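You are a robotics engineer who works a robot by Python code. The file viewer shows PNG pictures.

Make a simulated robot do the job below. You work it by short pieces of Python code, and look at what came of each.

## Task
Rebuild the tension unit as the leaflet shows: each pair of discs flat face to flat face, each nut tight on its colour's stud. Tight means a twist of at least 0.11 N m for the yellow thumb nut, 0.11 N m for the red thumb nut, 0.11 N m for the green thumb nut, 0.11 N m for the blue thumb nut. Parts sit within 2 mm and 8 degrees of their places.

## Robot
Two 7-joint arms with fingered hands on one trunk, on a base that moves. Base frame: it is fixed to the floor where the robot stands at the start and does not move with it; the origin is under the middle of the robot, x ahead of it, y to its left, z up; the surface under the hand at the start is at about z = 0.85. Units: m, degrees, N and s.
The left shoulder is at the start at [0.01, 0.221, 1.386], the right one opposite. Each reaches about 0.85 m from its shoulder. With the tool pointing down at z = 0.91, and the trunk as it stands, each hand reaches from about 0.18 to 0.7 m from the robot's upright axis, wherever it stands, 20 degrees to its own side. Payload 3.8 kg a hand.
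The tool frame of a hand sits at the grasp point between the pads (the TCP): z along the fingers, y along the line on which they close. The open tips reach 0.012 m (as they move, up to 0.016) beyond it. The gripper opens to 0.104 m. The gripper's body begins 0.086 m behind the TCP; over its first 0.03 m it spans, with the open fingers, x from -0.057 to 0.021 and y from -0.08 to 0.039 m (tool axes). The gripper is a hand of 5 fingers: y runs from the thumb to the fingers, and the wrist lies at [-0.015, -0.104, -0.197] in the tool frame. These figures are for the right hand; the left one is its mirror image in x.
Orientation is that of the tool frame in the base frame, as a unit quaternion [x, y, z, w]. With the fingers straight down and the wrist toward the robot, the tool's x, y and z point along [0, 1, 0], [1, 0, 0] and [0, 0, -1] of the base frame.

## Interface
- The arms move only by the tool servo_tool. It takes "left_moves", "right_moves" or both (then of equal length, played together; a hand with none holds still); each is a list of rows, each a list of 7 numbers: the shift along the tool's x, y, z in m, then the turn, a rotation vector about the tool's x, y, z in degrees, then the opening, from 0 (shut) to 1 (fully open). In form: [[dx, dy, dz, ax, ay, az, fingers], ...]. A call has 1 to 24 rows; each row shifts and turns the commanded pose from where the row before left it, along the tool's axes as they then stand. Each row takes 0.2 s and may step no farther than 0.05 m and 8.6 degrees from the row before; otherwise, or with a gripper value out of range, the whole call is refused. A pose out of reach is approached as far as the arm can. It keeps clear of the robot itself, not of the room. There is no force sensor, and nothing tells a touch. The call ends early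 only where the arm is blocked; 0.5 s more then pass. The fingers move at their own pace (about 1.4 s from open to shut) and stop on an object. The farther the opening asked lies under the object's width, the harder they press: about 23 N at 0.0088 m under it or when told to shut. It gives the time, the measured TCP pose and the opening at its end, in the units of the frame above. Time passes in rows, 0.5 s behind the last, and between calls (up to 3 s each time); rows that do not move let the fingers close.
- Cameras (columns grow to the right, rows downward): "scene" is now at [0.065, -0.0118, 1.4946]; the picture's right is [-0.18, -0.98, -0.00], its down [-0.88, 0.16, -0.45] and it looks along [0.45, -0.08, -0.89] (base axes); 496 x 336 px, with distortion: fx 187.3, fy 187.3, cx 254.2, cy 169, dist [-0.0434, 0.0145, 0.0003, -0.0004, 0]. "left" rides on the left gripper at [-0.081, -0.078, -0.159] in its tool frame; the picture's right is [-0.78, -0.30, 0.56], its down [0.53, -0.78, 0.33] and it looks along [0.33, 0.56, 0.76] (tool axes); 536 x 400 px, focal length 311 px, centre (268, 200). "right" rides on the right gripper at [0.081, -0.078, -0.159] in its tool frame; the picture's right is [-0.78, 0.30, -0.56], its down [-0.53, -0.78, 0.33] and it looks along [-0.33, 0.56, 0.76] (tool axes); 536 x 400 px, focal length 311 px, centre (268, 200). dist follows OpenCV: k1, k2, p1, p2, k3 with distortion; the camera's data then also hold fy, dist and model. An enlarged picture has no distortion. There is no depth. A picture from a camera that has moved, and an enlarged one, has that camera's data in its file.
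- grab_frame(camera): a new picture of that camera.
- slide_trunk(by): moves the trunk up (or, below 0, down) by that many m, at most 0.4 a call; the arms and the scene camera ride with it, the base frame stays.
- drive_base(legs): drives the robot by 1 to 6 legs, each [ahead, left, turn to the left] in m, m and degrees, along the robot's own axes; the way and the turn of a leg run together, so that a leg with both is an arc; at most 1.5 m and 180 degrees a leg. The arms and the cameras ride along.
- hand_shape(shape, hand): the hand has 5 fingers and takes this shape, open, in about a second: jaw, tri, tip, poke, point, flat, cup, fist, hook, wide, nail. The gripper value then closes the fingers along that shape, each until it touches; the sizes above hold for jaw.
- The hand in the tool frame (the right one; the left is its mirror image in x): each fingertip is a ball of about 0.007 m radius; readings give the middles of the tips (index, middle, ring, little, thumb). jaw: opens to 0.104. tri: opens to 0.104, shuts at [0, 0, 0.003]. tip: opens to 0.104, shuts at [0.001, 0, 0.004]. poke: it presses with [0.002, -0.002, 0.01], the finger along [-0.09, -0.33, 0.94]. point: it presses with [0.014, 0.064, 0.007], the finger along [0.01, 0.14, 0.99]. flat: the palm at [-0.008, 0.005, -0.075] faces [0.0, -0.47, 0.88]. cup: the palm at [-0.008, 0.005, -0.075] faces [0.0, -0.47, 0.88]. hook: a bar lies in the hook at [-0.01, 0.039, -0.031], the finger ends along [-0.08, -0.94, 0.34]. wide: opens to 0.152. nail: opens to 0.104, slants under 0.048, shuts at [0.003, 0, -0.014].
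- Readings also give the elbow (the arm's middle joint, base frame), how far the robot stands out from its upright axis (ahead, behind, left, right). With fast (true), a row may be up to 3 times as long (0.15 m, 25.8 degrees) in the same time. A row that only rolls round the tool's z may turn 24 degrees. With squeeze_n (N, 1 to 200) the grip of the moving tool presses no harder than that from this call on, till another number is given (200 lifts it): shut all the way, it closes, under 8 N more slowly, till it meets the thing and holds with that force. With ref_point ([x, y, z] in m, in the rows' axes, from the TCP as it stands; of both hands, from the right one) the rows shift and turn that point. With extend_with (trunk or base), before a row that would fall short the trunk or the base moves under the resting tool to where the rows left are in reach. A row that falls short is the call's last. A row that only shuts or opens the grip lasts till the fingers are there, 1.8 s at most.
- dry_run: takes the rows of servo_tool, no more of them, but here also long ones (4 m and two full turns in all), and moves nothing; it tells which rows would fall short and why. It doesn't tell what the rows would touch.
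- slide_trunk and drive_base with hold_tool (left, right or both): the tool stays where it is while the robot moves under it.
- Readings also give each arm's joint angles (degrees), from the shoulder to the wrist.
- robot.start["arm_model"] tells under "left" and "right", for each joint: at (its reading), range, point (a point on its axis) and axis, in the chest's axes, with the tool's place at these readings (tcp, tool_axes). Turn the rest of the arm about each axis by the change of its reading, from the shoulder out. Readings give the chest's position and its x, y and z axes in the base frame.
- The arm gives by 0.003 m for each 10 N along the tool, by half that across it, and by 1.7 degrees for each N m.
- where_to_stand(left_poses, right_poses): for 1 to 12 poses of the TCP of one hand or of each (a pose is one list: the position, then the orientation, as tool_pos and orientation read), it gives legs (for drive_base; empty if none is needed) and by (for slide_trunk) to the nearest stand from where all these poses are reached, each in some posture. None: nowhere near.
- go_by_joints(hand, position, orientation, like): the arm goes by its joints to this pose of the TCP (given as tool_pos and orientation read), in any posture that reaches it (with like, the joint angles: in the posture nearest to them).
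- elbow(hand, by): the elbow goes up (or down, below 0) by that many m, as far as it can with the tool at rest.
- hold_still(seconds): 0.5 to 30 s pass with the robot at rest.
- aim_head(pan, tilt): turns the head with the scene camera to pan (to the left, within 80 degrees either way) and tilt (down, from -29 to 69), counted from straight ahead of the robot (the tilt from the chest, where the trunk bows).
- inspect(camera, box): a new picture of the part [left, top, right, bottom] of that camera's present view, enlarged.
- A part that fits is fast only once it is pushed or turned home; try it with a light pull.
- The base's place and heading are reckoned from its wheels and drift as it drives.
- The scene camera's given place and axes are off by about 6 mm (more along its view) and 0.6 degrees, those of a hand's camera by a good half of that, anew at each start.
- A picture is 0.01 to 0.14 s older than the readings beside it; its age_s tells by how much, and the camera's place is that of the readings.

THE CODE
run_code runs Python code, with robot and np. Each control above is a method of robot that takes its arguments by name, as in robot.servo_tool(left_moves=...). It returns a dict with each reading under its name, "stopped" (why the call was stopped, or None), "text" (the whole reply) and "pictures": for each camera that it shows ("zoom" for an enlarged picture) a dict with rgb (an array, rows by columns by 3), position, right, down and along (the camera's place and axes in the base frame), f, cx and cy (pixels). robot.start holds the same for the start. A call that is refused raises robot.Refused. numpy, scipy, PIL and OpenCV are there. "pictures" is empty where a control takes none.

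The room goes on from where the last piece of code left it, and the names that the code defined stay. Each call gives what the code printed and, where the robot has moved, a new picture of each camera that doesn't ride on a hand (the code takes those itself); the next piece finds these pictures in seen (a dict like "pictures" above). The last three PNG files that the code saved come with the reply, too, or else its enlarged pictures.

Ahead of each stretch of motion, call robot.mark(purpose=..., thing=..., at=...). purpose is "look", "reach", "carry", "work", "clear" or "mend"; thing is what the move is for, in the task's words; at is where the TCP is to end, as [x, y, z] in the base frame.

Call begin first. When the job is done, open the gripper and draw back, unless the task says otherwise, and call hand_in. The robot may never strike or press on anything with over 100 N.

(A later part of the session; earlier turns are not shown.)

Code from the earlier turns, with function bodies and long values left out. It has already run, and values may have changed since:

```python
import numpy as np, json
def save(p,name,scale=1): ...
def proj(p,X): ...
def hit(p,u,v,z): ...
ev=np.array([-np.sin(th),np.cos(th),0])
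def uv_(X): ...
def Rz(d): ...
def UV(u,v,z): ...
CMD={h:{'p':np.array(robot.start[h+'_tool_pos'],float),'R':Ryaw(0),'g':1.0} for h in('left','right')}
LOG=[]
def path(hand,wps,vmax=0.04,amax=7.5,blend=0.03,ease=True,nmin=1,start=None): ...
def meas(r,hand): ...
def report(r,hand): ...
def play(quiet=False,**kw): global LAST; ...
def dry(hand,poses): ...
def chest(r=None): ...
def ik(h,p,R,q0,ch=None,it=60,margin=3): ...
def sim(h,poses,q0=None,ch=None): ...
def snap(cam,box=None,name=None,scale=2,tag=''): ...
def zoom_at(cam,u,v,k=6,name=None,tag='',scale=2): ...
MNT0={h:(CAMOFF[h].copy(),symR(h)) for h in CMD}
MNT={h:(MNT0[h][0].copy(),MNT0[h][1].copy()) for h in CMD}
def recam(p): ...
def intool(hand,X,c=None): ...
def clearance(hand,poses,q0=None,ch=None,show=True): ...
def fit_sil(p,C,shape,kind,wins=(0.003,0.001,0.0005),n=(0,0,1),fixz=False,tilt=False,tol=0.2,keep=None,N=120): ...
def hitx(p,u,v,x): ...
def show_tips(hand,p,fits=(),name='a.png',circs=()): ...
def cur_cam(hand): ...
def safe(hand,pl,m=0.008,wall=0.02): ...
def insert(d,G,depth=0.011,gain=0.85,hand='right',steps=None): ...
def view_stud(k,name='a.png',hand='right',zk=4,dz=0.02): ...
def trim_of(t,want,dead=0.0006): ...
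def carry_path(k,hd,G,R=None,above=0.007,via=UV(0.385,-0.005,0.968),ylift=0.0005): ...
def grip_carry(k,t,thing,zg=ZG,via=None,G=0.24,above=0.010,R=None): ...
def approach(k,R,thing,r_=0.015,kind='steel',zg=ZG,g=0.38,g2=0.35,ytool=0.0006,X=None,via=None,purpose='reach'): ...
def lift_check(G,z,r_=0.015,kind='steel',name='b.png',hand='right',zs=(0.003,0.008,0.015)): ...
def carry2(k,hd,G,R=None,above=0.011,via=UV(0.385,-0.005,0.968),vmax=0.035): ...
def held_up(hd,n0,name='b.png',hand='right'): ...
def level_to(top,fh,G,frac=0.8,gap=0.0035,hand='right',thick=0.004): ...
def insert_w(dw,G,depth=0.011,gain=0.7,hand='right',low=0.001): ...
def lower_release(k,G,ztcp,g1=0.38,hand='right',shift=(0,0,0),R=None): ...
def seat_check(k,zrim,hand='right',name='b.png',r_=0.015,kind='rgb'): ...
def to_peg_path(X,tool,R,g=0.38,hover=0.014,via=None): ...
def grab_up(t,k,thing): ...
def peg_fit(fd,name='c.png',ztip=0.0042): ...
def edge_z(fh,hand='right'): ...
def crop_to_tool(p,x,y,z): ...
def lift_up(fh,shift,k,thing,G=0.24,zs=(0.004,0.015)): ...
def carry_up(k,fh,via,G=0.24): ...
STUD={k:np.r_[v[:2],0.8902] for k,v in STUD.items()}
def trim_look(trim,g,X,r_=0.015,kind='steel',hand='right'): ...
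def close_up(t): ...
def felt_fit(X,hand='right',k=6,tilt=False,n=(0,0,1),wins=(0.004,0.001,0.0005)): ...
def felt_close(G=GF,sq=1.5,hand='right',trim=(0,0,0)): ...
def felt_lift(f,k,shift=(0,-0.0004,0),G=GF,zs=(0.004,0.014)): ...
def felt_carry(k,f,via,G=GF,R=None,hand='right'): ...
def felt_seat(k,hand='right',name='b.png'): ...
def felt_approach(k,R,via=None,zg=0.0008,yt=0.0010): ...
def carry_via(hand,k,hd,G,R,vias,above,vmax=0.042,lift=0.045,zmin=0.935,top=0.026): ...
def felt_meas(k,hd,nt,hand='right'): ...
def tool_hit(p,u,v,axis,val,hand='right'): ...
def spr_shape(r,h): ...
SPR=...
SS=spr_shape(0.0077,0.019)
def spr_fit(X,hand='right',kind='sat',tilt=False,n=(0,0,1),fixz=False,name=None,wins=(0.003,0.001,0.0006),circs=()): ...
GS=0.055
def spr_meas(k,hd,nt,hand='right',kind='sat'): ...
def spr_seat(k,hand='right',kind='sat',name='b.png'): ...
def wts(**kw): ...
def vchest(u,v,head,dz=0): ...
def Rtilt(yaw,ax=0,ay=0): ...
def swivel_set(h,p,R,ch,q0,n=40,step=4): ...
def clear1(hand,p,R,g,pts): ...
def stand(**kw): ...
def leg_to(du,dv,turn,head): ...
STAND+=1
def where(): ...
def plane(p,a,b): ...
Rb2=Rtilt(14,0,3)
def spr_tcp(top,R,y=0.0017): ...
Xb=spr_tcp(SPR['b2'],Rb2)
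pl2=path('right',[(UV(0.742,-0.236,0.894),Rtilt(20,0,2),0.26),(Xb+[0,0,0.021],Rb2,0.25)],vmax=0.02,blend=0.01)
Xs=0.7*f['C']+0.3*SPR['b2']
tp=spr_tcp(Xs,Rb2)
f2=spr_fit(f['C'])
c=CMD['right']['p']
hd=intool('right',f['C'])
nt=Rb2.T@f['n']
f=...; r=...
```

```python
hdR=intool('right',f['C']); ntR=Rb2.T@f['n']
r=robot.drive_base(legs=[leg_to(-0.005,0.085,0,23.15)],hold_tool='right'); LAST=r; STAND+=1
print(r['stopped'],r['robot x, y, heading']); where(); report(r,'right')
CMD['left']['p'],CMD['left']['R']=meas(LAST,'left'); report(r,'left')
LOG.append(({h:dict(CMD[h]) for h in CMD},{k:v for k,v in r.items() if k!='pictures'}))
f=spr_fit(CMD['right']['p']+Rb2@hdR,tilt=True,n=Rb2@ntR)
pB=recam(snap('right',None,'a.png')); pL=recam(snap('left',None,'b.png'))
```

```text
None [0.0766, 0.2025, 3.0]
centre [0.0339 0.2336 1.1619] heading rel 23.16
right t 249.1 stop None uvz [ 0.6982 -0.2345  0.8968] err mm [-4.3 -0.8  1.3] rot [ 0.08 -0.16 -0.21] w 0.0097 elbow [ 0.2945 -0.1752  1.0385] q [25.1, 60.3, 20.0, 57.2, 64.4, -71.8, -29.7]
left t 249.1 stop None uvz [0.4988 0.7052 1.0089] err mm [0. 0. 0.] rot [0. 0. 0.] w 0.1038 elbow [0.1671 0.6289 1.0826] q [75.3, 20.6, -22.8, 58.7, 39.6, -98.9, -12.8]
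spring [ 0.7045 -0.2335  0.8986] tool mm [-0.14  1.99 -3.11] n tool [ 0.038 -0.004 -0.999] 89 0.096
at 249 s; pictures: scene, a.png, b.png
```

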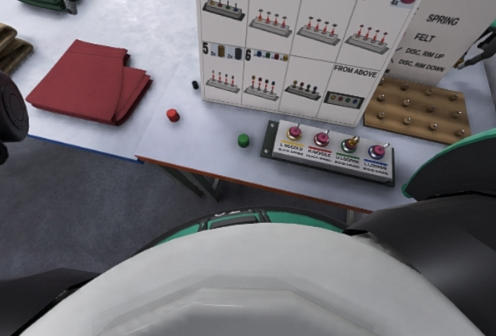

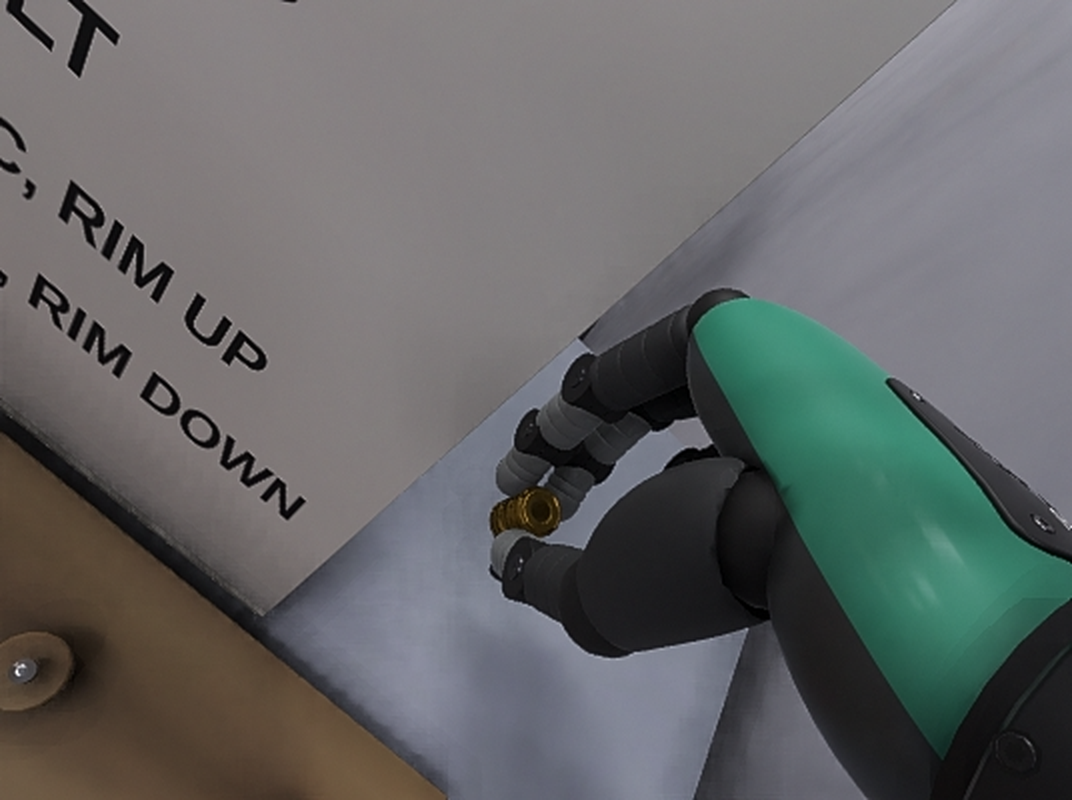

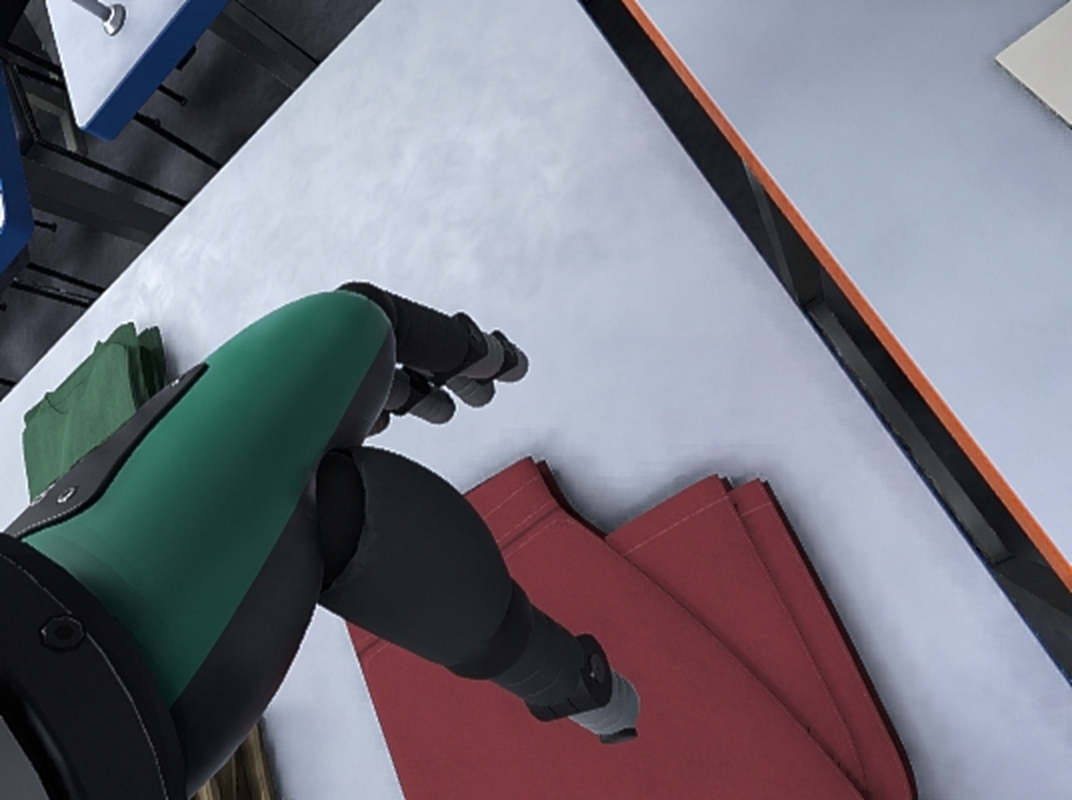

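```python
c0,M=chest(); ctr=UV(0.001,0.2196,0)
def turned(dh,dz=0):
    Rr=Rz(dh); return (ctr+Rr@(c0-ctr)+[0,0,dz],Rr@M)
PR=UV(0.595,-0.185,0.955); RRm=Rtilt(0,0,1.5)
plR=path('right',[(UV(0.645,-0.232,0.93),Rtilt(8,0,2),GS),(PR,RRm,GS)],vmax=0.028,blend=0.02)
PL=UV(0.60,0.565,0.965); RLm=Rtilt(-35,-12)
plL=path('left',[(PL,RLm,0.26)],vmax=0.035,nmin=len(plR)); print(len(plR),len(plL))
clearance('right',plR); clearance('left',plL)
qR=sim('right',plR)[-1][0]; qL=sim('left',plL)[-1][0]
for dh in np.linspace(0,-37,9):
    ch=turned(dh); qR,eR,pR_=ik('right',PR,RRm,qR,ch); qL,eL,pL_=ik('left',PL,RLm,qL,ch)
print(qR.round(0),eR,uv_(pR_[3]),qL.round(0),eL,uv_(pL_[3]))
for yaw,ax in((-80,-12),(-85,-8),(-88,-5),(-80,-8)):
    R=Rtilt(yaw,ax); Xk=spr_tcp(SPR['k2'],R)
    pl=path('left',[(UV(0.66,0.52,0.935),Rtilt(yaw+5,-12),0.26),(Xk+[0,0,0.045]+UV(0,0.02,0),R,0.26),(Xk+[0,0,0.021],R,0.25),(Xk,R,0.21)],vmax=0.03,blend=0.015,start={'p':PL,'R':RLm,'g':0.26})
    print(yaw,ax,end=' '); clearance('left',pl,qL,ch); print('   elbow',uv_(sim('left',pl,qL,ch)[-1][2][3]))
```

```text
7 8
right clear {'wall': (0.052, 0, 29), 'L1': (0.129, 6, 26), 'L2': (0.009, 0, 20), 'ik': 0.0002} q end [ -7.  50.  49. 103.  52. -85.   3.]
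left clear {'wall': (0.896, 7, 38), 'L1': (0.086, 7, 20), 'L2': (0.485, 7, 6), 'ik': 0.0001} q end [ 67.   9. -18.  54.  57. -77. -45.]
[ 64.  31. -31.  72.  47. -76.   3.] 8.850857144386673e-05 [ 0.1807 -0.196   1.0404] [ 18.  44.  29.  96.  67. -84. -32.] 4.410682009628291e-05 [0.2116 0.614  0.9684]
-80 -12 left clear {'wall': (0.765, 10, 6), 'L1': (0.032, 10, 26), 'L2': (0.327, 10, 6), 'ik': 0.0002} q end [ 52.  34.  -5.  52.  76. -91. -78.]
   elbow [0.3239 0.5331 1.0084]
-85 -8 left clear {'wall': (0.763, 11, 6), 'L1': (0.034, 11, 26), 'L2': (0.324, 11, 6), 'ik': 0.0002} q end [ 57.  33.  -9.  47.  73. -94. -82.]
   elbow [0.337  0.5254 1.0237]
-88 -5 left clear {'wall': (0.76, 11, 6), 'L1': (0.027, 12, 34), 'L2': (0.322, 11, 6), 'ik': 0.0002} q end [ 60.  33. -12.  45.  72. -95. -84.]
   elbow [0.3438 0.5203 1.0323]
-80 -8 left clear {'wall': (0.762, 10, 6), 'L1': (0.022, 10, 26), 'L2': (0.324, 10, 6), 'ik': 0.0002} q end [ 53.  34.  -7.  54.  73. -91. -76.]
   elbow [0.3259 0.5325 1.011 ]
at 249 s; pictures: none, as the robot has not moved
```

```python
robot.mark(purpose='reach',thing='black spring',at=(SPR['k2']-[0,0,0.0035]).tolist())
plR=path('right',[(UV(0.66,-0.241,0.922),Rtilt(9,0,2.5),GS),(UV(0.625,-0.225,0.945),Rtilt(4,0,2),GS),(PR,RRm,GS)],vmax=0.028,blend=0.015,nmin=8); safe('right',plR)
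LAST=robot.hand_shape(shape='tri',hand='left'); CMD['left']['g']=1.0
plL=path('left',[(PL,RLm,0.26)],vmax=0.035,nmin=len(plR))
r=play(right=plR,left=plL)
if not r['stopped']:
    r=robot.drive_base(legs=[[0,0,-37]],hold_tool='both'); LAST=r; STAND+=1
    print(r['stopped'],r['robot x, y, heading']); where(); report(r,'right'); report(r,'left')
    LOG.append(({h:dict(CMD[h]) for h in CMD},{k:v for k,v in r.items() if k!='pictures'}))
pB=recam(snap('right',None,'a.png')); pL=recam(snap('left',None,'b.png'))
```

```text
right clear {'wall': (0.049, 0, 29), 'L1': (0.129, 7, 26), 'L2': (0.011, 0, 20), 'ik': 0.0001} q end [ -6.  50.  49. 103.  52. -86.   3.]
left t 252.1 stop None uvz [0.6002 0.5644 0.965 ] err mm [ 0.2 -0.6  0. ] rot [ 0.09  0.04 -0.19] w 0.0312 elbow [0.1887 0.5742 1.04  ] q [67.3, 8.5, -17.6, 54.8, 56.4, -77.3, -45.4]
right t 252.1 stop None uvz [ 0.5902 -0.1849  0.9565] err mm [-4.8  0.1  1.5] rot [ 0.23 -0.02 -0.16] w 0.0099 elbow [ 0.203  -0.1899  0.986 ] q [-5.8, 48.4, 50.3, 104.5, 51.2, -87.4, 2.0]
None [0.0749, 0.2048, -32.5]
centre [0.0375 0.2104 1.161 ] heading rel -12.5
right t 257.7 stop None uvz [ 0.5986 -0.1716  0.9566] err mm [ 3.6 13.4  1.6] rot [-0.1   0.02  0.98] w 0.0108 elbow [ 0.1919 -0.1899  1.0277] q [61.3, 30.0, -26.2, 74.5, 43.9, -78.9, 2.2]
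left t 257.7 stop None uvz [0.5921 0.5775 0.9651] err mm [-7.9 12.5  0.1] rot [-0.07  0.01  1.15] w 0.0254 elbow [0.2085 0.6124 0.9643] q [19.3, 42.3, 29.7, 96.4, 65.9, -85.9, -33.2]
at 258 s; pictures: scene, a.png, b.png
```

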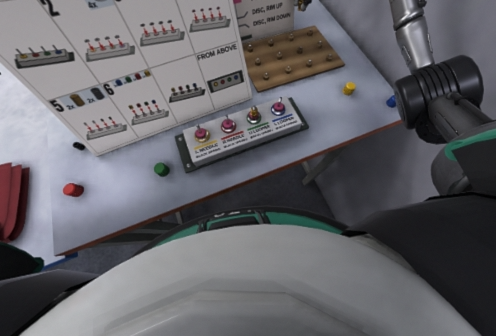

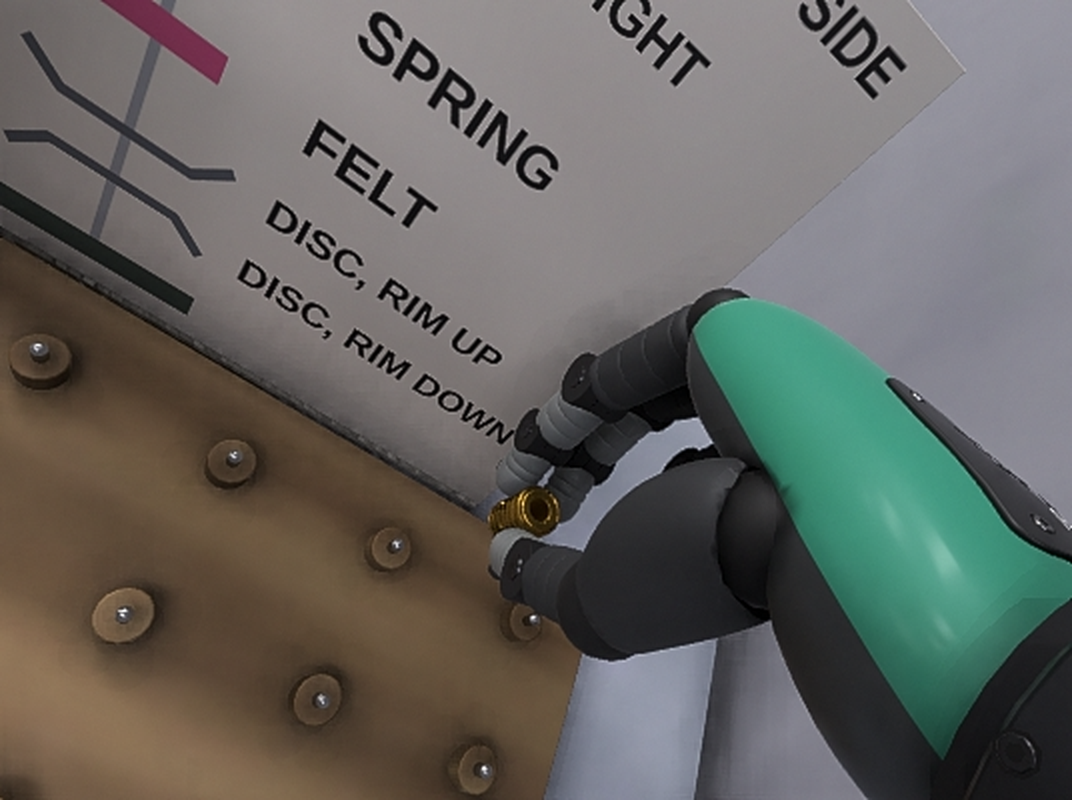

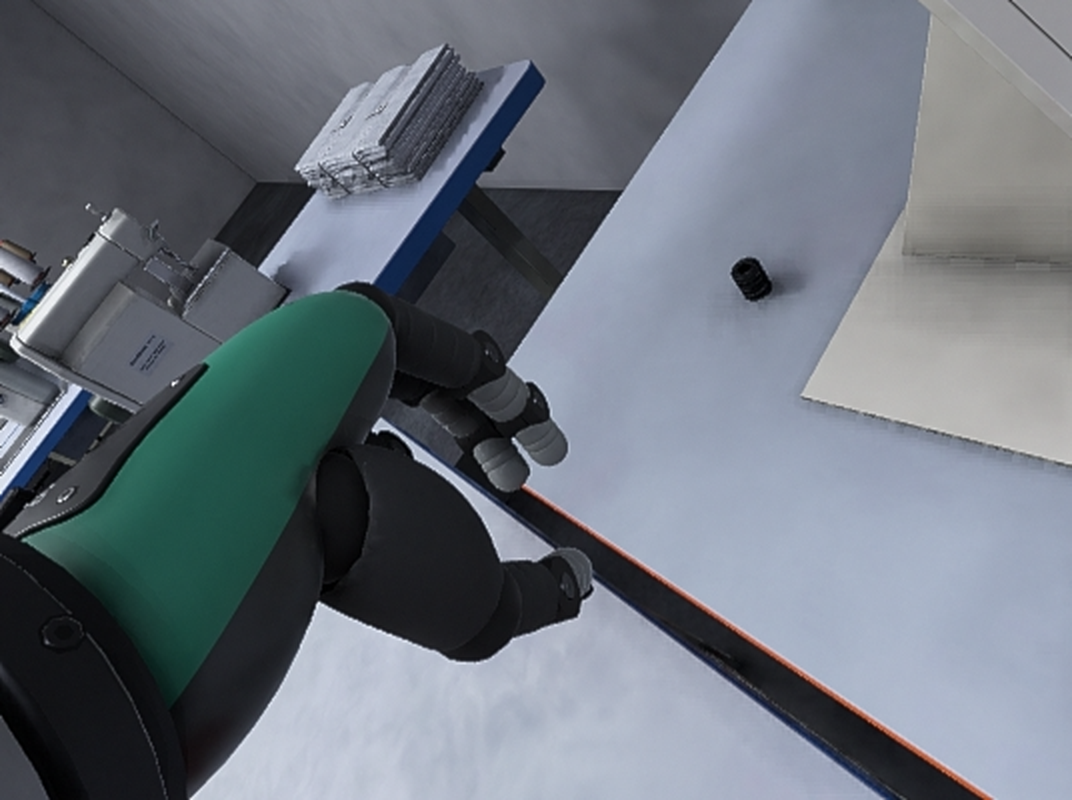

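```python
pegs={f'{r_}{i+1}':UV(u,-0.0208-0.07*i,0.876) for r_,u in(('d',0.4755),('u',0.5363),('f',0.5972)) for i in range(4)}
for k,X in pegs.items():
    q=proj(pB,X)*2
    if 0<q[0]<1072 and 0<q[1]<800: print(k,q.round(0))
for u,v in((38,350),(235,457),(396,546),(124,614),(321,700),(484,769),(533,619)): print((u,v),uv_(hit(pB,u/2,v/2,0.876)))
print('left: foot corner',uv_(hit(pL,401,198.5,0.852)),'foot edge',uv_(hit(pL,535,232,0.852)),'foot back',uv_(hit(pL,452,106,0.852)))
print('table edge',uv_(hit(pL,265,245,0.85)),uv_(hit(pL,495,399,0.85)),'back',uv_(hit(pL,375,1,0.85)),uv_(hit(pL,258,176,0.85)))
print('spring',uv_(hit(pL,373,133,0.869)),'gusset foot',uv_(hit(pL,452,127.5,0.852)),uv_(hit(pL,535,132,0.852)))
f=spr_fit(CMD['right']['p']+CMD['right']['R']@hdR,tilt=True,n=CMD['right']['R']@ntR)
print(LAST['left_fingertips'])
```

```text
u2 [ 97. 594.]
u3 [303. 681.]
u4 [471. 752.]
f1 [  8. 325.]
f2 [213. 434.]
f3 [380. 524.]
f4 [521. 599.]
(38, 350) [ 0.5946 -0.032   0.876 ]
(235, 457) [ 0.5937 -0.1015  0.876 ]
(396, 546) [ 0.5923 -0.1704  0.876 ]
(124, 614) [ 0.5342 -0.1005  0.876 ]
(321, 700) [ 0.5332 -0.1693  0.876 ]
(484, 769) [ 0.5328 -0.2384  0.876 ]
(533, 619) [ 0.5919 -0.2395  0.876 ]
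left: foot corner [0.6108 0.4581 0.852 ] foot edge [0.5132 0.4555 0.852 ] foot back [0.6128 0.3516 0.852 ]
table edge [0.7333 0.5599 0.85  ] [0.4955 0.5639 0.85  ] back [0.816  0.1514 0.85  ] [0.8219 0.4826 0.85  ]
spring [0.6651 0.403  0.869 ] gusset foot [0.6019 0.3763 0.852 ] [0.5407 0.3747 0.852 ]
spring [ 0.5965 -0.1843  0.959 ] tool mm [ 0.82  1.47 -4.01] n tool [ 0.057  0.006 -0.998] 91 0.096
[[-0.0084, 0.0206, 0.0041], [0.0083, 0.0209, 0.004], [0.0246, -0.007, -0.0544], [0.0366, -0.008, -0.0618], [-0.0004, -0.0216, 0.0031]]
at 258 s; pictures: 561_zoom.png
```

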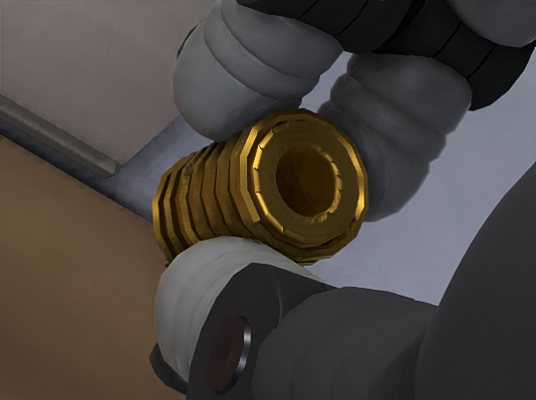

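```python
for h in CMD:
    CMD[h]['R']=Rz(1.05)@CMD[h]['R']; CMD[h]['p']=meas(LAST,h)[0]
def refresh(p): p['cmd']={h:dict(CMD[h]) for h in CMD}; return recam(p)
refresh(pB); refresh(pL)
obs={'f2':(38,350),'f3':(235,457),'f4':(396,546)}
O=[((38,350),'f1'),((235,457),'f2'),((396,546),'f3'),((533,619),'f4'),((124,614),'u2'),((321,700),'u3'),((484,769),'u4')]
D=np.array([pegs[k]-hit(pB,u/2,v/2,0.876) for (u,v),k in O]); print((np.array([uv_(d) for d in D])*1000).round(1))
CMD['right']['p']=CMD['right']['p']+D.mean(0)
print('left: foot corner',uv_(hit(pL,401,198.5,0.852)),'foot edge',uv_(hit(pL,535,232,0.852)),'foot back',uv_(hit(pL,452,106,0.852)))
print('table edge',uv_(hit(pL,265,245,0.85)),uv_(hit(pL,495,399,0.85)),'back',uv_(hit(pL,375,1,0.85)),uv_(hit(pL,258,176,0.85)))
print('spring',uv_(hit(pL,373,133,0.869)),'gusset foot',uv_(hit(pL,452,127.5,0.852)),uv_(hit(pL,535,132,0.852)))
print(MNT0,MNT)
pt=recam(zoom_at('left',268,255,4)); show_tips('left',pt,[],'a.png')
```

```text
[[ 2.6 11.2  0. ]
 [ 3.5 10.7  0. ]
 [ 4.9  9.6  0. ]
 [ 5.3  8.7  0. ]
 [ 2.1  9.7  0. ]
 [ 3.1  8.5  0. ]
 [ 3.5  7.6  0. ]]
left: foot corner [0.6108 0.4581 0.852 ] foot edge [0.5132 0.4555 0.852 ] foot back [0.6128 0.3516 0.852 ]
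table edge [0.7333 0.5599 0.85  ] [0.4955 0.5639 0.85  ] back [0.816  0.1514 0.85  ] [0.8219 0.4826 0.85  ]
spring [0.6651 0.403  0.869 ] gusset foot [0.6019 0.3763 0.852 ] [0.5407 0.3747 0.852 ]
{'left': (array([-0.081, -0.078, -0.159]), array([[-0.7757,  0.536 ,  0.3331],
       [-0.2974, -0.776 ,  0.5562],
       [ 0.5566,  0.3323,  0.7614]])), 'right': (array([ 0.081, -0.078, -0.159]), array([[-0.7757, -0.536 , -0.3331],
       [ 0.2974, -0.776 ,  0.5562],
       [-0.5566,  0.3323,  0.7614]]))} {'left': (array([-0.081, -0.078, -0.159]), array([[-0.7757,  0.536 ,  0.3331],
       [-0.2974, -0.776 ,  0.5562],
       [ 0.5566,  0.3323,  0.7614]])), 'right': (array([ 0.0836, -0.0778, -0.1596]), array([[-0.7752, -0.535 , -0.336 ],
       [ 0.2975, -0.7783,  0.5529],
       [-0.5573,  0.3286,  0.7625]]))}
at 258 s; pictures: a.png
```

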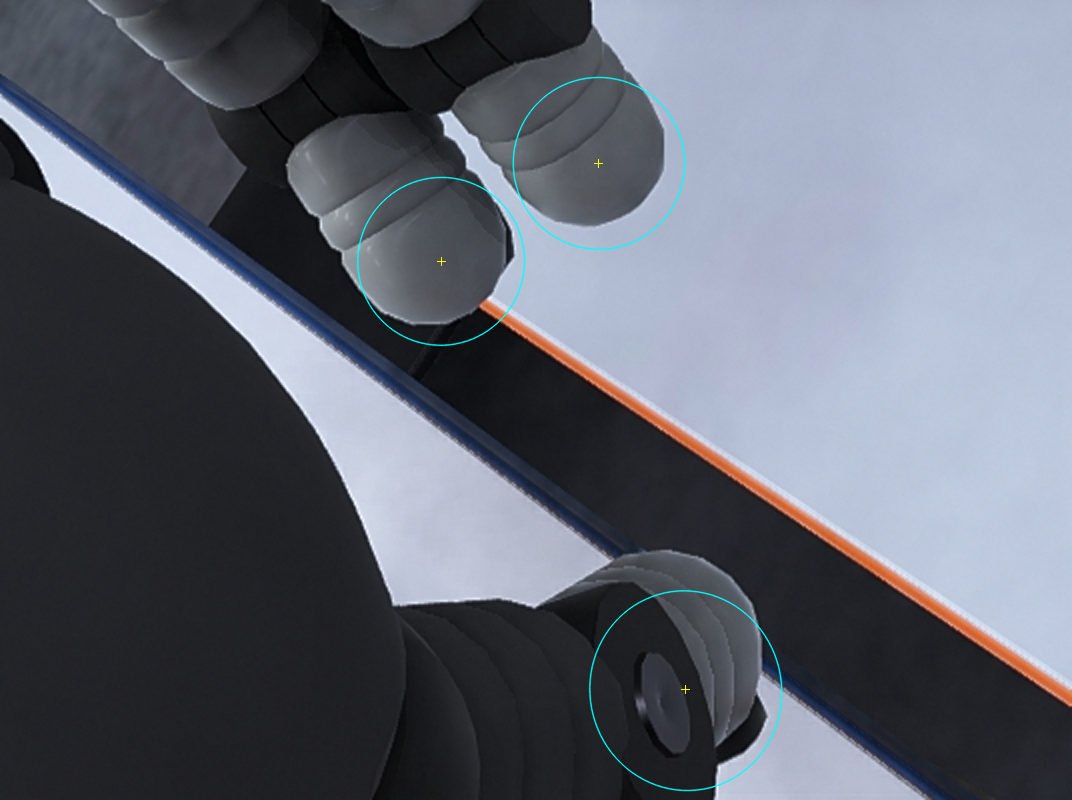

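```python
t,M_=MNT0['left']; MNT['left']=(t+0.0012*M_[:,0]+0.0014*M_[:,1],M_.copy())
CMD['right']['p']=meas(LAST,'right')[0]
pB=refresh(pB); pL=refresh(pL)
D=np.array([pegs[k]-hit(pB,u/2,v/2,0.876) for (u,v),k in O]); print((np.array([uv_(d) for d in D])*1000).round(1))
CMD['right']['p']=CMD['right']['p']+D.mean(0)
print('left: foot corner',uv_(hit(pL,401,198.5,0.852)),'foot edge',uv_(hit(pL,535,232,0.852)),'foot back',uv_(hit(pL,452,106,0.852)))
print('table edge',uv_(hit(pL,265,245,0.85)),uv_(hit(pL,495,399,0.85)),'back',uv_(hit(pL,375,1,0.85)),uv_(hit(pL,258,176,0.85)))
print('spring',uv_(hit(pL,373,133,0.869)),'gusset foot',uv_(hit(pL,452,127.5,0.852)),uv_(hit(pL,535,132,0.852)))
n,o=plane(pL,(459,1),(535,68))
for z in(0.95,1.0,1.05,1.1):
    A=UV(0.42+(z-0.85)*0.559,0,z); print(z,'edge v',round((o-A)@n/(np.r_[ev[:2],0]@n),4))
f=spr_fit(hit(pL,373,133,0.869),'left','dark',fixz=True,name='a.png'); f2=spr_fit(f['C'],'left','dark')
SPR['k2']=f['C'].copy()
Rk2=Rtilt(-84,-8); Xk=spr_tcp(SPR['k2'],Rk2)
plL=path('left',[(UV(0.655,0.525,0.94),Rtilt(-72,-12),0.26),(Xk+[0,0,0.045]+UV(0,0.025,0),Rtilt(-82,-10),0.26),(Xk+[0,0,0.022],Rk2,0.25)],vmax=0.03,blend=0.015)
clearance('left',plL+[(Xk,Rk2,0.21)]); dry('left',plL+[(Xk,Rk2,0.21)])
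for q,e,pts in sim('left',plL): print(q.round(0),uv_(pts[3]))
```

```text
[[ 1.3 -2.7  0. ]
 [ 1.  -2.7  0. ]
 [ 1.1 -3.4  0. ]
 [ 0.3 -3.8  0. ]
 [-0.  -2.6  0. ]
 [-0.3 -3.4  0. ]
 [-1.2 -3.8  0. ]]
left: foot corner [0.603  0.4718 0.852 ] foot edge [0.506  0.4675 0.852 ] foot back [0.6069 0.3659 0.852 ]
table edge [0.723  0.5753 0.85  ] [0.4864 0.575  0.85  ] back [0.8128 0.1705 0.85  ] [0.8126 0.5    0.85  ]
spring [0.6579 0.4181 0.869 ] gusset foot [0.5956 0.3903 0.852 ] [0.5348 0.3876 0.852 ]
0.95 edge v 0.4609
1.0 edge v 0.4633
1.05 edge v 0.4656
1.1 edge v 0.468
spring [0.6574 0.42   0.869 ] tool mm [-94.2  119.01 123.54] n tool [-0.     0.208 -0.978] 88 0.132
spring [0.6629 0.4158 0.8629] tool mm [-94.55 124.49 130.99] n tool [-0.     0.208 -0.978] 99 0.106
left clear {'wall': (0.763, 10, 6), 'L1': (0.028, 10, 26), 'L2': (0.326, 10, 6), 'ik': 0.0001} q end [ 57.  32.  -8.  49.  72. -94. -81.]
every row is in reach
left fingertips at the last pose, as now bent (base frame): [[0.749, 0.151, 0.865], [0.766, 0.146, 0.865], [0.79, 0.177, 0.919], [0.802, 0.176, 0.926], [0.768, 0.19, 0.86]]
[ 22.  43.  27.  93.  68. -86. -37.] [0.2149 0.6123 0.969 ]
[ 26.  44.  23.  88.  71. -88. -43.] [0.2294 0.6113 0.9779]
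[ 32.  45.  18.  80.  74. -89. -50.] [0.2484 0.6078 0.9897]
[ 39.  45.  12.  72.  76. -92. -57.] [0.2694 0.6009 1.0032]
[ 47.  44.   6.  63.  77. -95. -66.] [0.2923 0.5904 1.0197]
[ 55.  42.   1.  53.  77. -98. -74.] [0.3143 0.5764 1.0377]
[ 57.  40.  -2.  52.  76. -98. -75.] [0.3207 0.5649 1.0356]
[ 57.  37.  -4.  52.  75. -98. -76.] [0.3261 0.5528 1.0323]
[ 58.  35.  -6.  51.  74. -98. -78.] [0.3312 0.5401 1.0296]
[ 58.  33.  -7.  51.  73. -97. -78.] [0.3324 0.5326 1.0253]
[ 57.  33.  -8.  51.  73. -96. -78.] [0.3329 0.5288 1.0233]
at 258 s; pictures: scene, a.png
```

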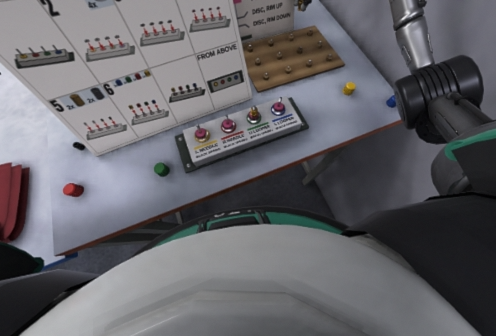

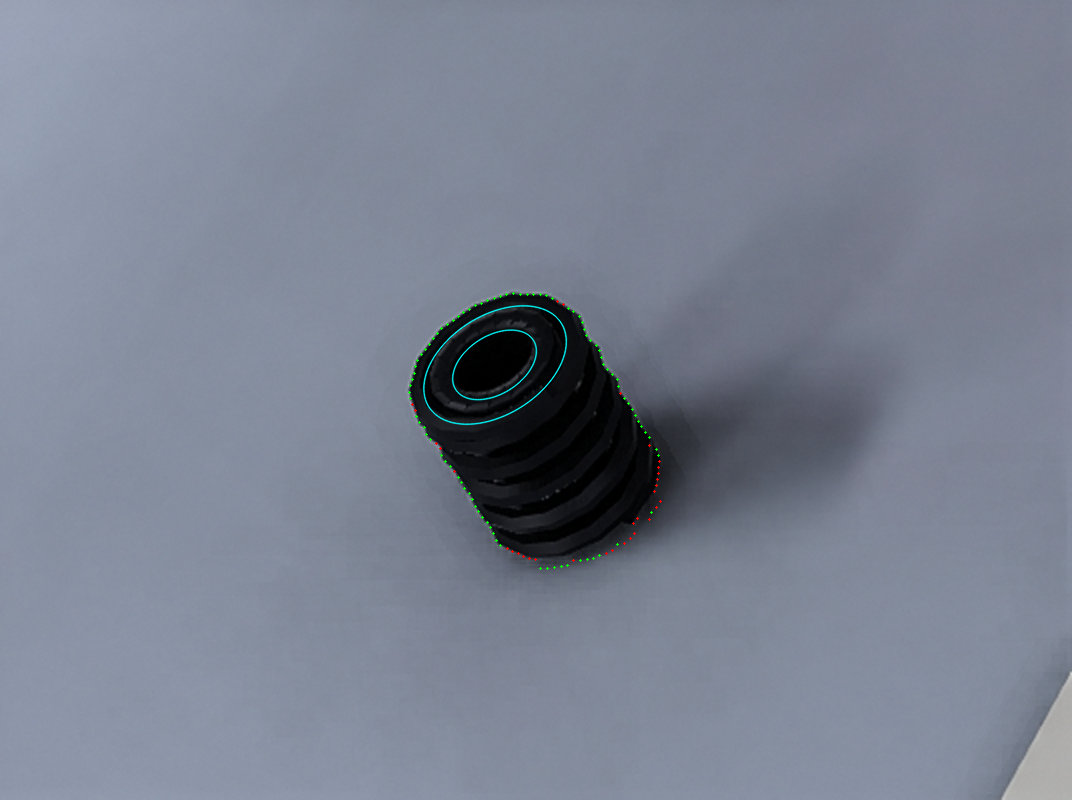

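```python
r=play(left=plL); print(r['left_fingertips'])
p=recam(snap('left',None,'b.png'))
f=spr_fit(SPR['k2'],'left','dark',fixz=True,name='a.png',wins=(0.005,0.002,0.0008)); f2=spr_fit(f['C'],'left','dark')
```

```text
left t 260.4 stop None uvz [0.6571 0.4223 0.8855] err mm [-0.1  0.2 -1.7] rot [ 0.02 -0.07  0.04] w 0.0256 elbow [0.3334 0.5285 1.0207] q [57.3, 32.1, -7.3, 51.1, 71.8, -96.2, -78.7]
[[-0.0084, 0.0206, 0.0041], [0.0089, 0.0194, 0.0042], [0.0246, -0.007, -0.0544], [0.0366, -0.008, -0.0618], [-0.0004, -0.0216, 0.0031]]
spring [0.6576 0.4156 0.869 ] tool mm [-0.23  3.94 18.96] n tool [ 0.     0.139 -0.99 ] 90 0.11
spring [0.66   0.4131 0.8651] tool mm [ 1.85  6.11 23.25] n tool [ 0.     0.139 -0.99 ] 101 0.123
at 260 s; pictures: scene, b.png, a.png
```

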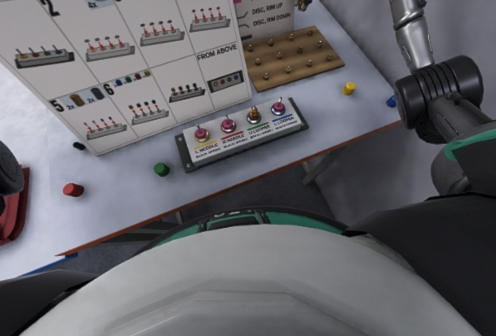

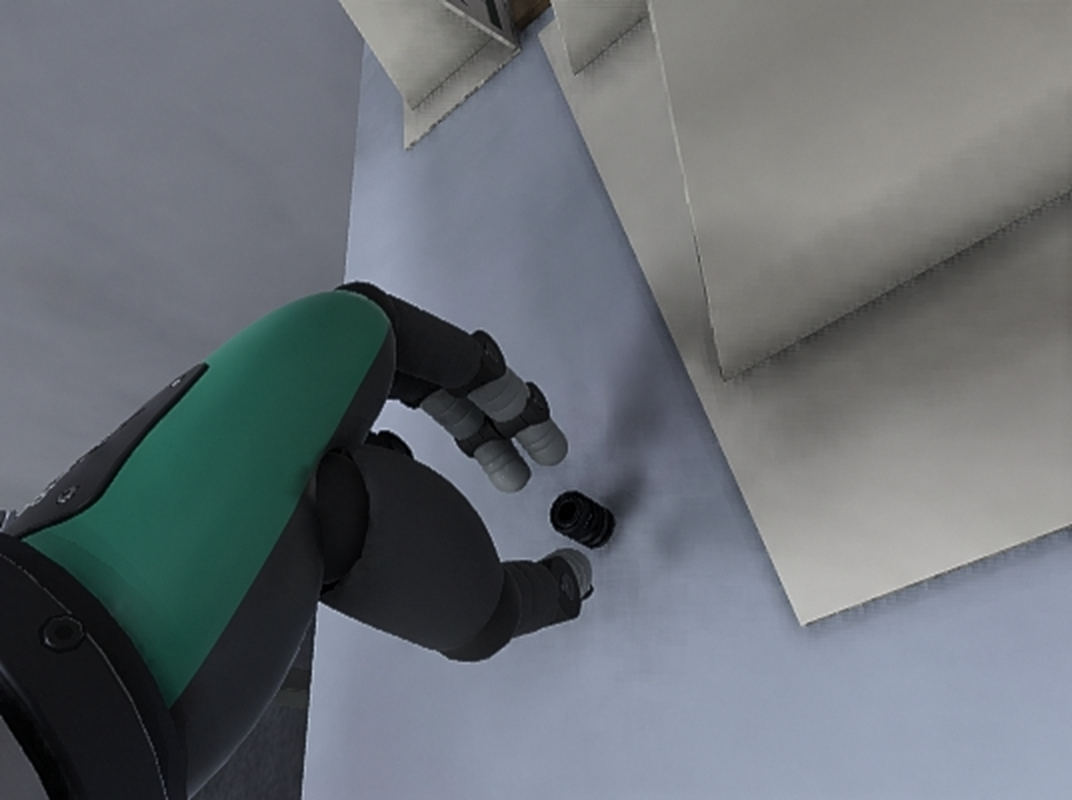

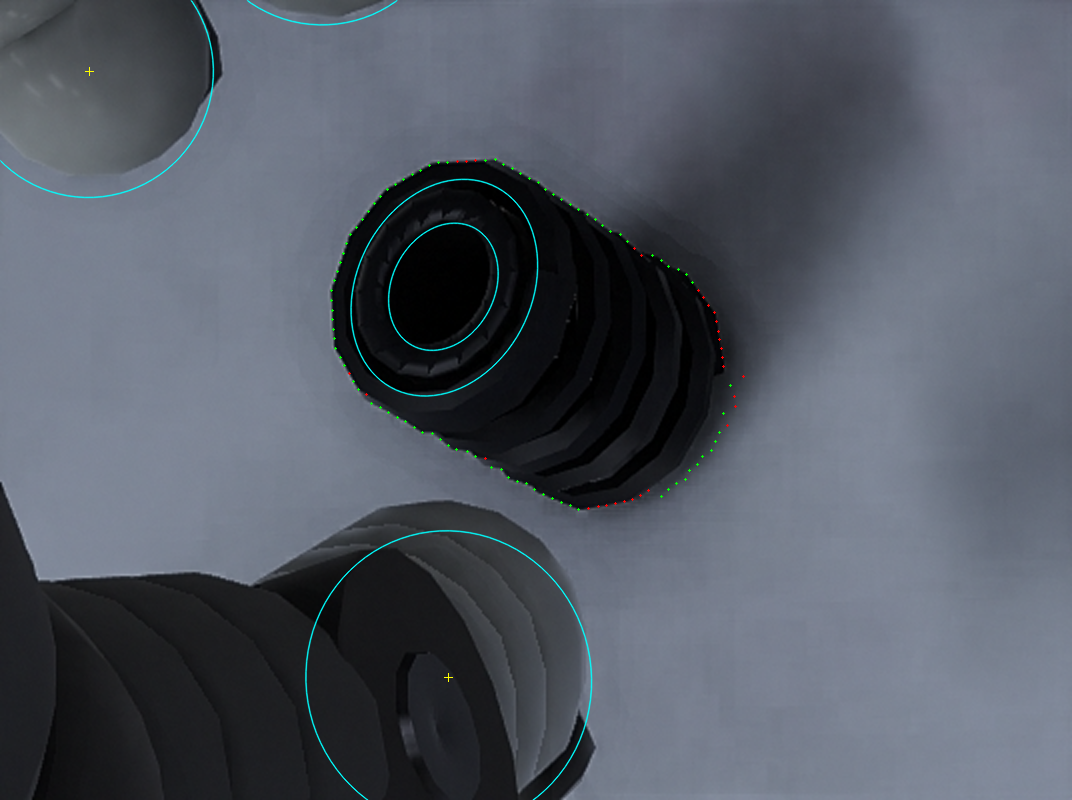

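```python
Xs=f['C']+UV(-0.0003,0.0008,0); tp=spr_tcp(Xs,Rk2); c=CMD['left']['p']
r=play(left=[(np.r_[tp[:2],c[2]-0.005],Rk2,0.25),(tp+[0,0,0.008],Rk2,0.23),(tp+[0,0,0.002],Rk2,0.22),(tp,Rk2,0.21)]); print(r['left_fingertips'])
f=spr_fit(Xs,'left','dark',fixz=True,name='a.png'); f2=spr_fit(f['C'],'left','dark')
```

```text
left t 261.5 stop None uvz [0.6574 0.4185 0.8664] err mm [ 0.3 -0.1  1.2] rot [-0.1  -0.05  0.15] w 0.0211 elbow [0.3305 0.5245 1.0165] q [56.5, 31.2, -7.6, 49.0, 71.3, -94.2, -80.8]
[[-0.0082, 0.0184, 0.0034], [0.0084, 0.0176, 0.0044], [0.0246, -0.007, -0.0544], [0.0366, -0.008, -0.0618], [0.0, -0.0193, 0.0031]]
spring [0.656  0.4165 0.869 ] tool mm [-1.31  2.44 -3.47] n tool [ 0.     0.139 -0.99 ] 74 0.128
spring [0.6596 0.4125 0.8635] tool mm [1.86 5.94 2.59] n tool [ 0.     0.139 -0.99 ] 86 0.115
at 261 s; pictures: scene, a.png
```

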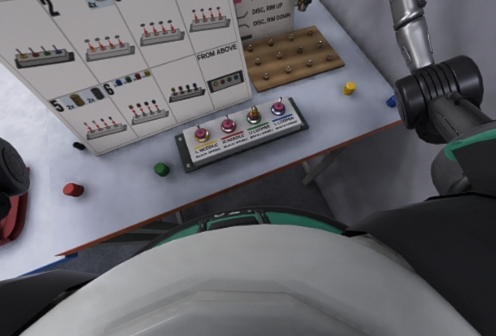

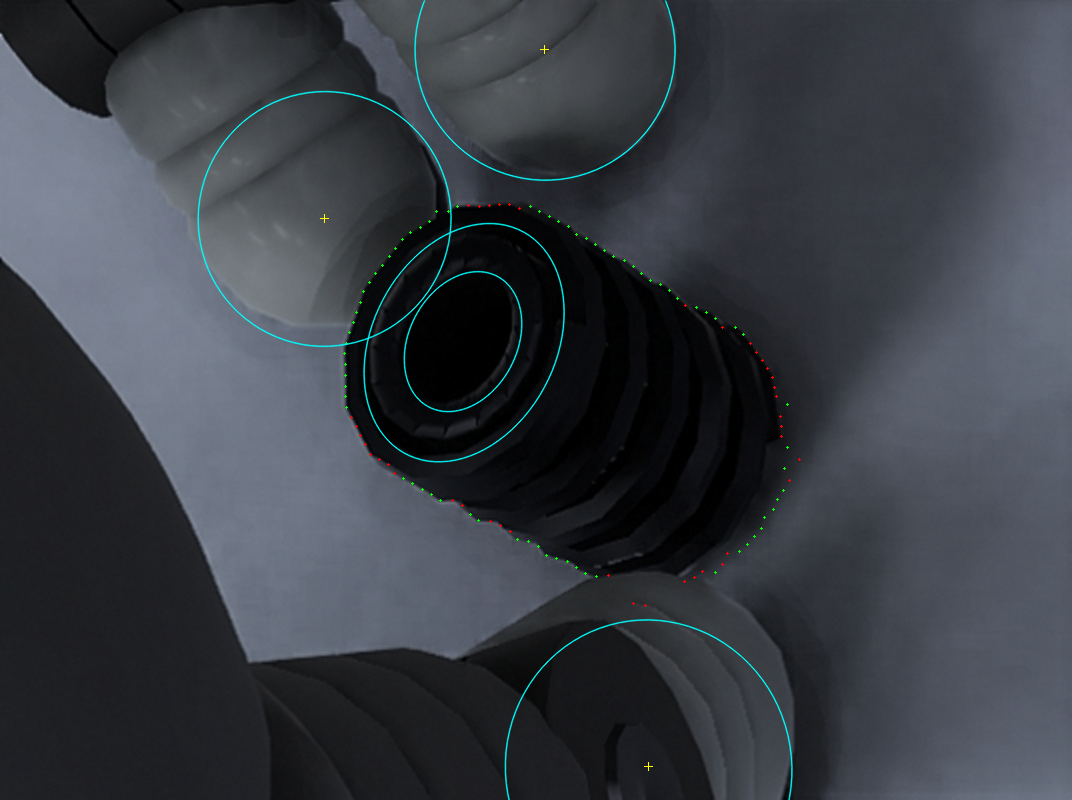

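```python
SSK=[(-0.0185,0.0074),(0,0.0074)]
def spr_fit(X,hand='right',kind='sat',tilt=False,n=(0,0,1),fixz=False,name=None,wins=(0.003,0.001,0.0006),circs=()):
    q=proj(cur_cam(hand),X-0.008*np.array(n)); p=recam(zoom_at(hand,*q,6))
    f=fit_sil(p,X,SS if kind=='sat' else SSK,kind,wins=wins,tilt=tilt,n=n,fixz=fixz,tol=0.25)
    if f is None: save(p,name or 'a.png',2); print('no fit'); return None
    print('spring',uv_(f['C']),'tool mm',(intool(hand,f['C'])*1000).round(2),'n tool',(CMD[hand]['R'].T@f['n']).round(3),f['ni'],round(f['rms'],3))
    if name: show_tips(hand,p,[f],name,circs=[(f['C'],0.0037,f['n']),(f['C']-0.0185*f['n'],0.0074,f['n'])]+list(circs))
    return f
c=CMD['left']['p']
r=play(left=[(c,Rk2,0.14),(c,Rk2,GS)],squeeze_n=3); print(r['left_fingertips'])
f=spr_fit(f['C'],'left','dark',tilt=True,name='a.png',wins=(0.002,0.001,0.0006))
```

```text
left t 263.2 stop None uvz [0.6574 0.4185 0.8662] err mm [ 0.3 -0.1  1. ] rot [-0.1  -0.06  0.04] w 0.0102 elbow [0.3305 0.5245 1.0165] q [56.4, 31.2, -7.6, 49.1, 71.3, -94.2, -80.8]
[[-0.009, 0.0127, 0.0036], [0.0091, 0.0128, 0.0043], [0.0254, -0.0071, -0.0576], [0.0356, -0.0077, -0.0648], [-0.0002, -0.0114, 0.0031]]
spring [0.6565 0.4158 0.8699] tool mm [-0.86  3.34 -4.22] n tool [-0.028  0.033 -0.999] 78 0.1
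at 263 s; pictures: scene, a.png
```

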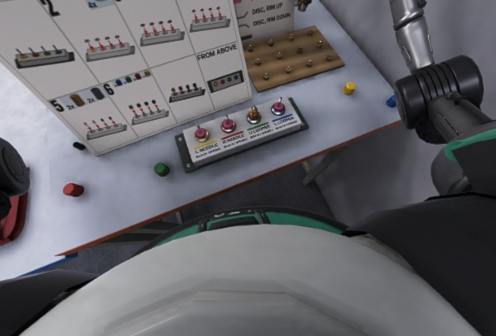

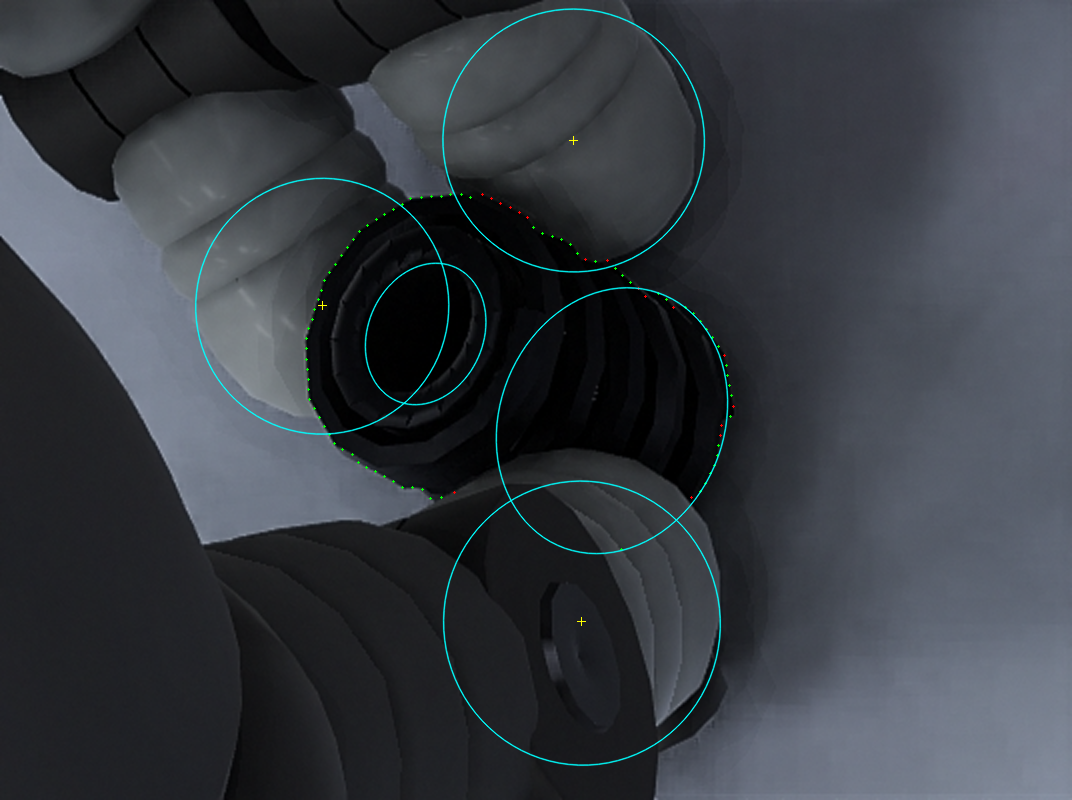

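```python
hdL=intool('left',f['C']); ntL=Rk2.T@f['n']; c=CMD['left']['p']
robot.mark(purpose='carry',thing='black spring',at=(STUD['R']+[0,0,0.03]).tolist())
PL=UV(0.585,0.562,0.96); RLm=Rtilt(-38,-4)
plL=[(c+[0,0,0.006],Rk2,GS)]; plL+=path('left',[(c+UV(0,0.015,0.035),Rtilt(-83,-9),GS),(UV(0.655,0.52,0.935),Rtilt(-72,-10),GS),(PL,RLm,GS)],vmax=0.03,blend=0.015,start={'p':plL[0][0],'R':Rk2,'g':GS})
PR=UV(0.525,-0.125,0.965); RRm=Rtilt(0,0,2)
plR=path('right',[(PR,RRm,GS)],vmax=0.03,nmin=len(plL))
safe('left',plL); safe('right',plR)
r=play(left=plL,right=plR); print(r['left_fingertips'],r['right_fingertips'])
c=CMD['left']; f=spr_fit(c['p']+c['R']@hdL,'left','dark',tilt=True,n=c['R']@ntL,name='a.png',wins=(0.002,0.001,0.0006)); hdL=intool('left',f['C']); ntL=c['R'].T@f['n']
c=CMD['right']; f=spr_fit(c['p']+c['R']@hdR,tilt=True,n=c['R']@ntR,name='b.png'); hdR=intool('right',f['C']); ntR=c['R'].T@f['n']
```

```text
left clear {'wall': (0.762, 0, 6), 'L1': (0.029, 0, 26), 'L2': (0.324, 0, 6), 'ik': 0.0002} q end [ 22.  48.  21.  95.  68. -89. -31.]
right clear {'wall': (0.111, 11, 38), 'L1': (0.116, 5, 26), 'L2': (0.064, 0, 1), 'ik': 0.0001} q end [ 49.  37. -23. 100.  44. -87.  15.]
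left t 266.0 stop None uvz [0.5837 0.5628 0.96  ] err mm [-1.3  0.8  0. ] rot [ 0.11 -0.15 -0.22] w 0.0081 elbow [0.2154 0.624  0.9847] q [22.4, 47.0, 22.0, 95.2, 66.7, -90.1, -31.3]
right t 266.0 stop None uvz [ 0.5257 -0.1216  0.9656] err mm [0.7 3.4 0.6] rot [ 0.05 -0.06 -0.16] w 0.008 elbow [ 0.1407 -0.2047  0.9977] q [49.0, 36.2, -22.9, 100.7, 43.6, -86.8, 15.8]
[[-0.0081, 0.0122, 0.0052], [0.0092, 0.0118, 0.0046], [0.0253, -0.0057, -0.0599], [0.036, -0.0076, -0.067], [-0.001, -0.0103, 0.0023]] [[0.0085, 0.0117, 0.0029], [-0.0086, 0.0123, 0.0037], [-0.0248, -0.0064, -0.0595], [-0.0363, -0.0069, -0.0656], [0.0012, -0.0121, 0.0031]]
spring [0.587  0.5591 0.9637] tool mm [-1.03  3.63 -3.41] n tool [-0.06   0.09  -0.994] 75 0.103
spring [ 0.5274 -0.1248  0.9676] tool mm [ 0.3   2.39 -2.59] n tool [ 0.038  0.008 -0.999] 84 0.095
at 266 s; pictures: scene, a.png, b.png
```

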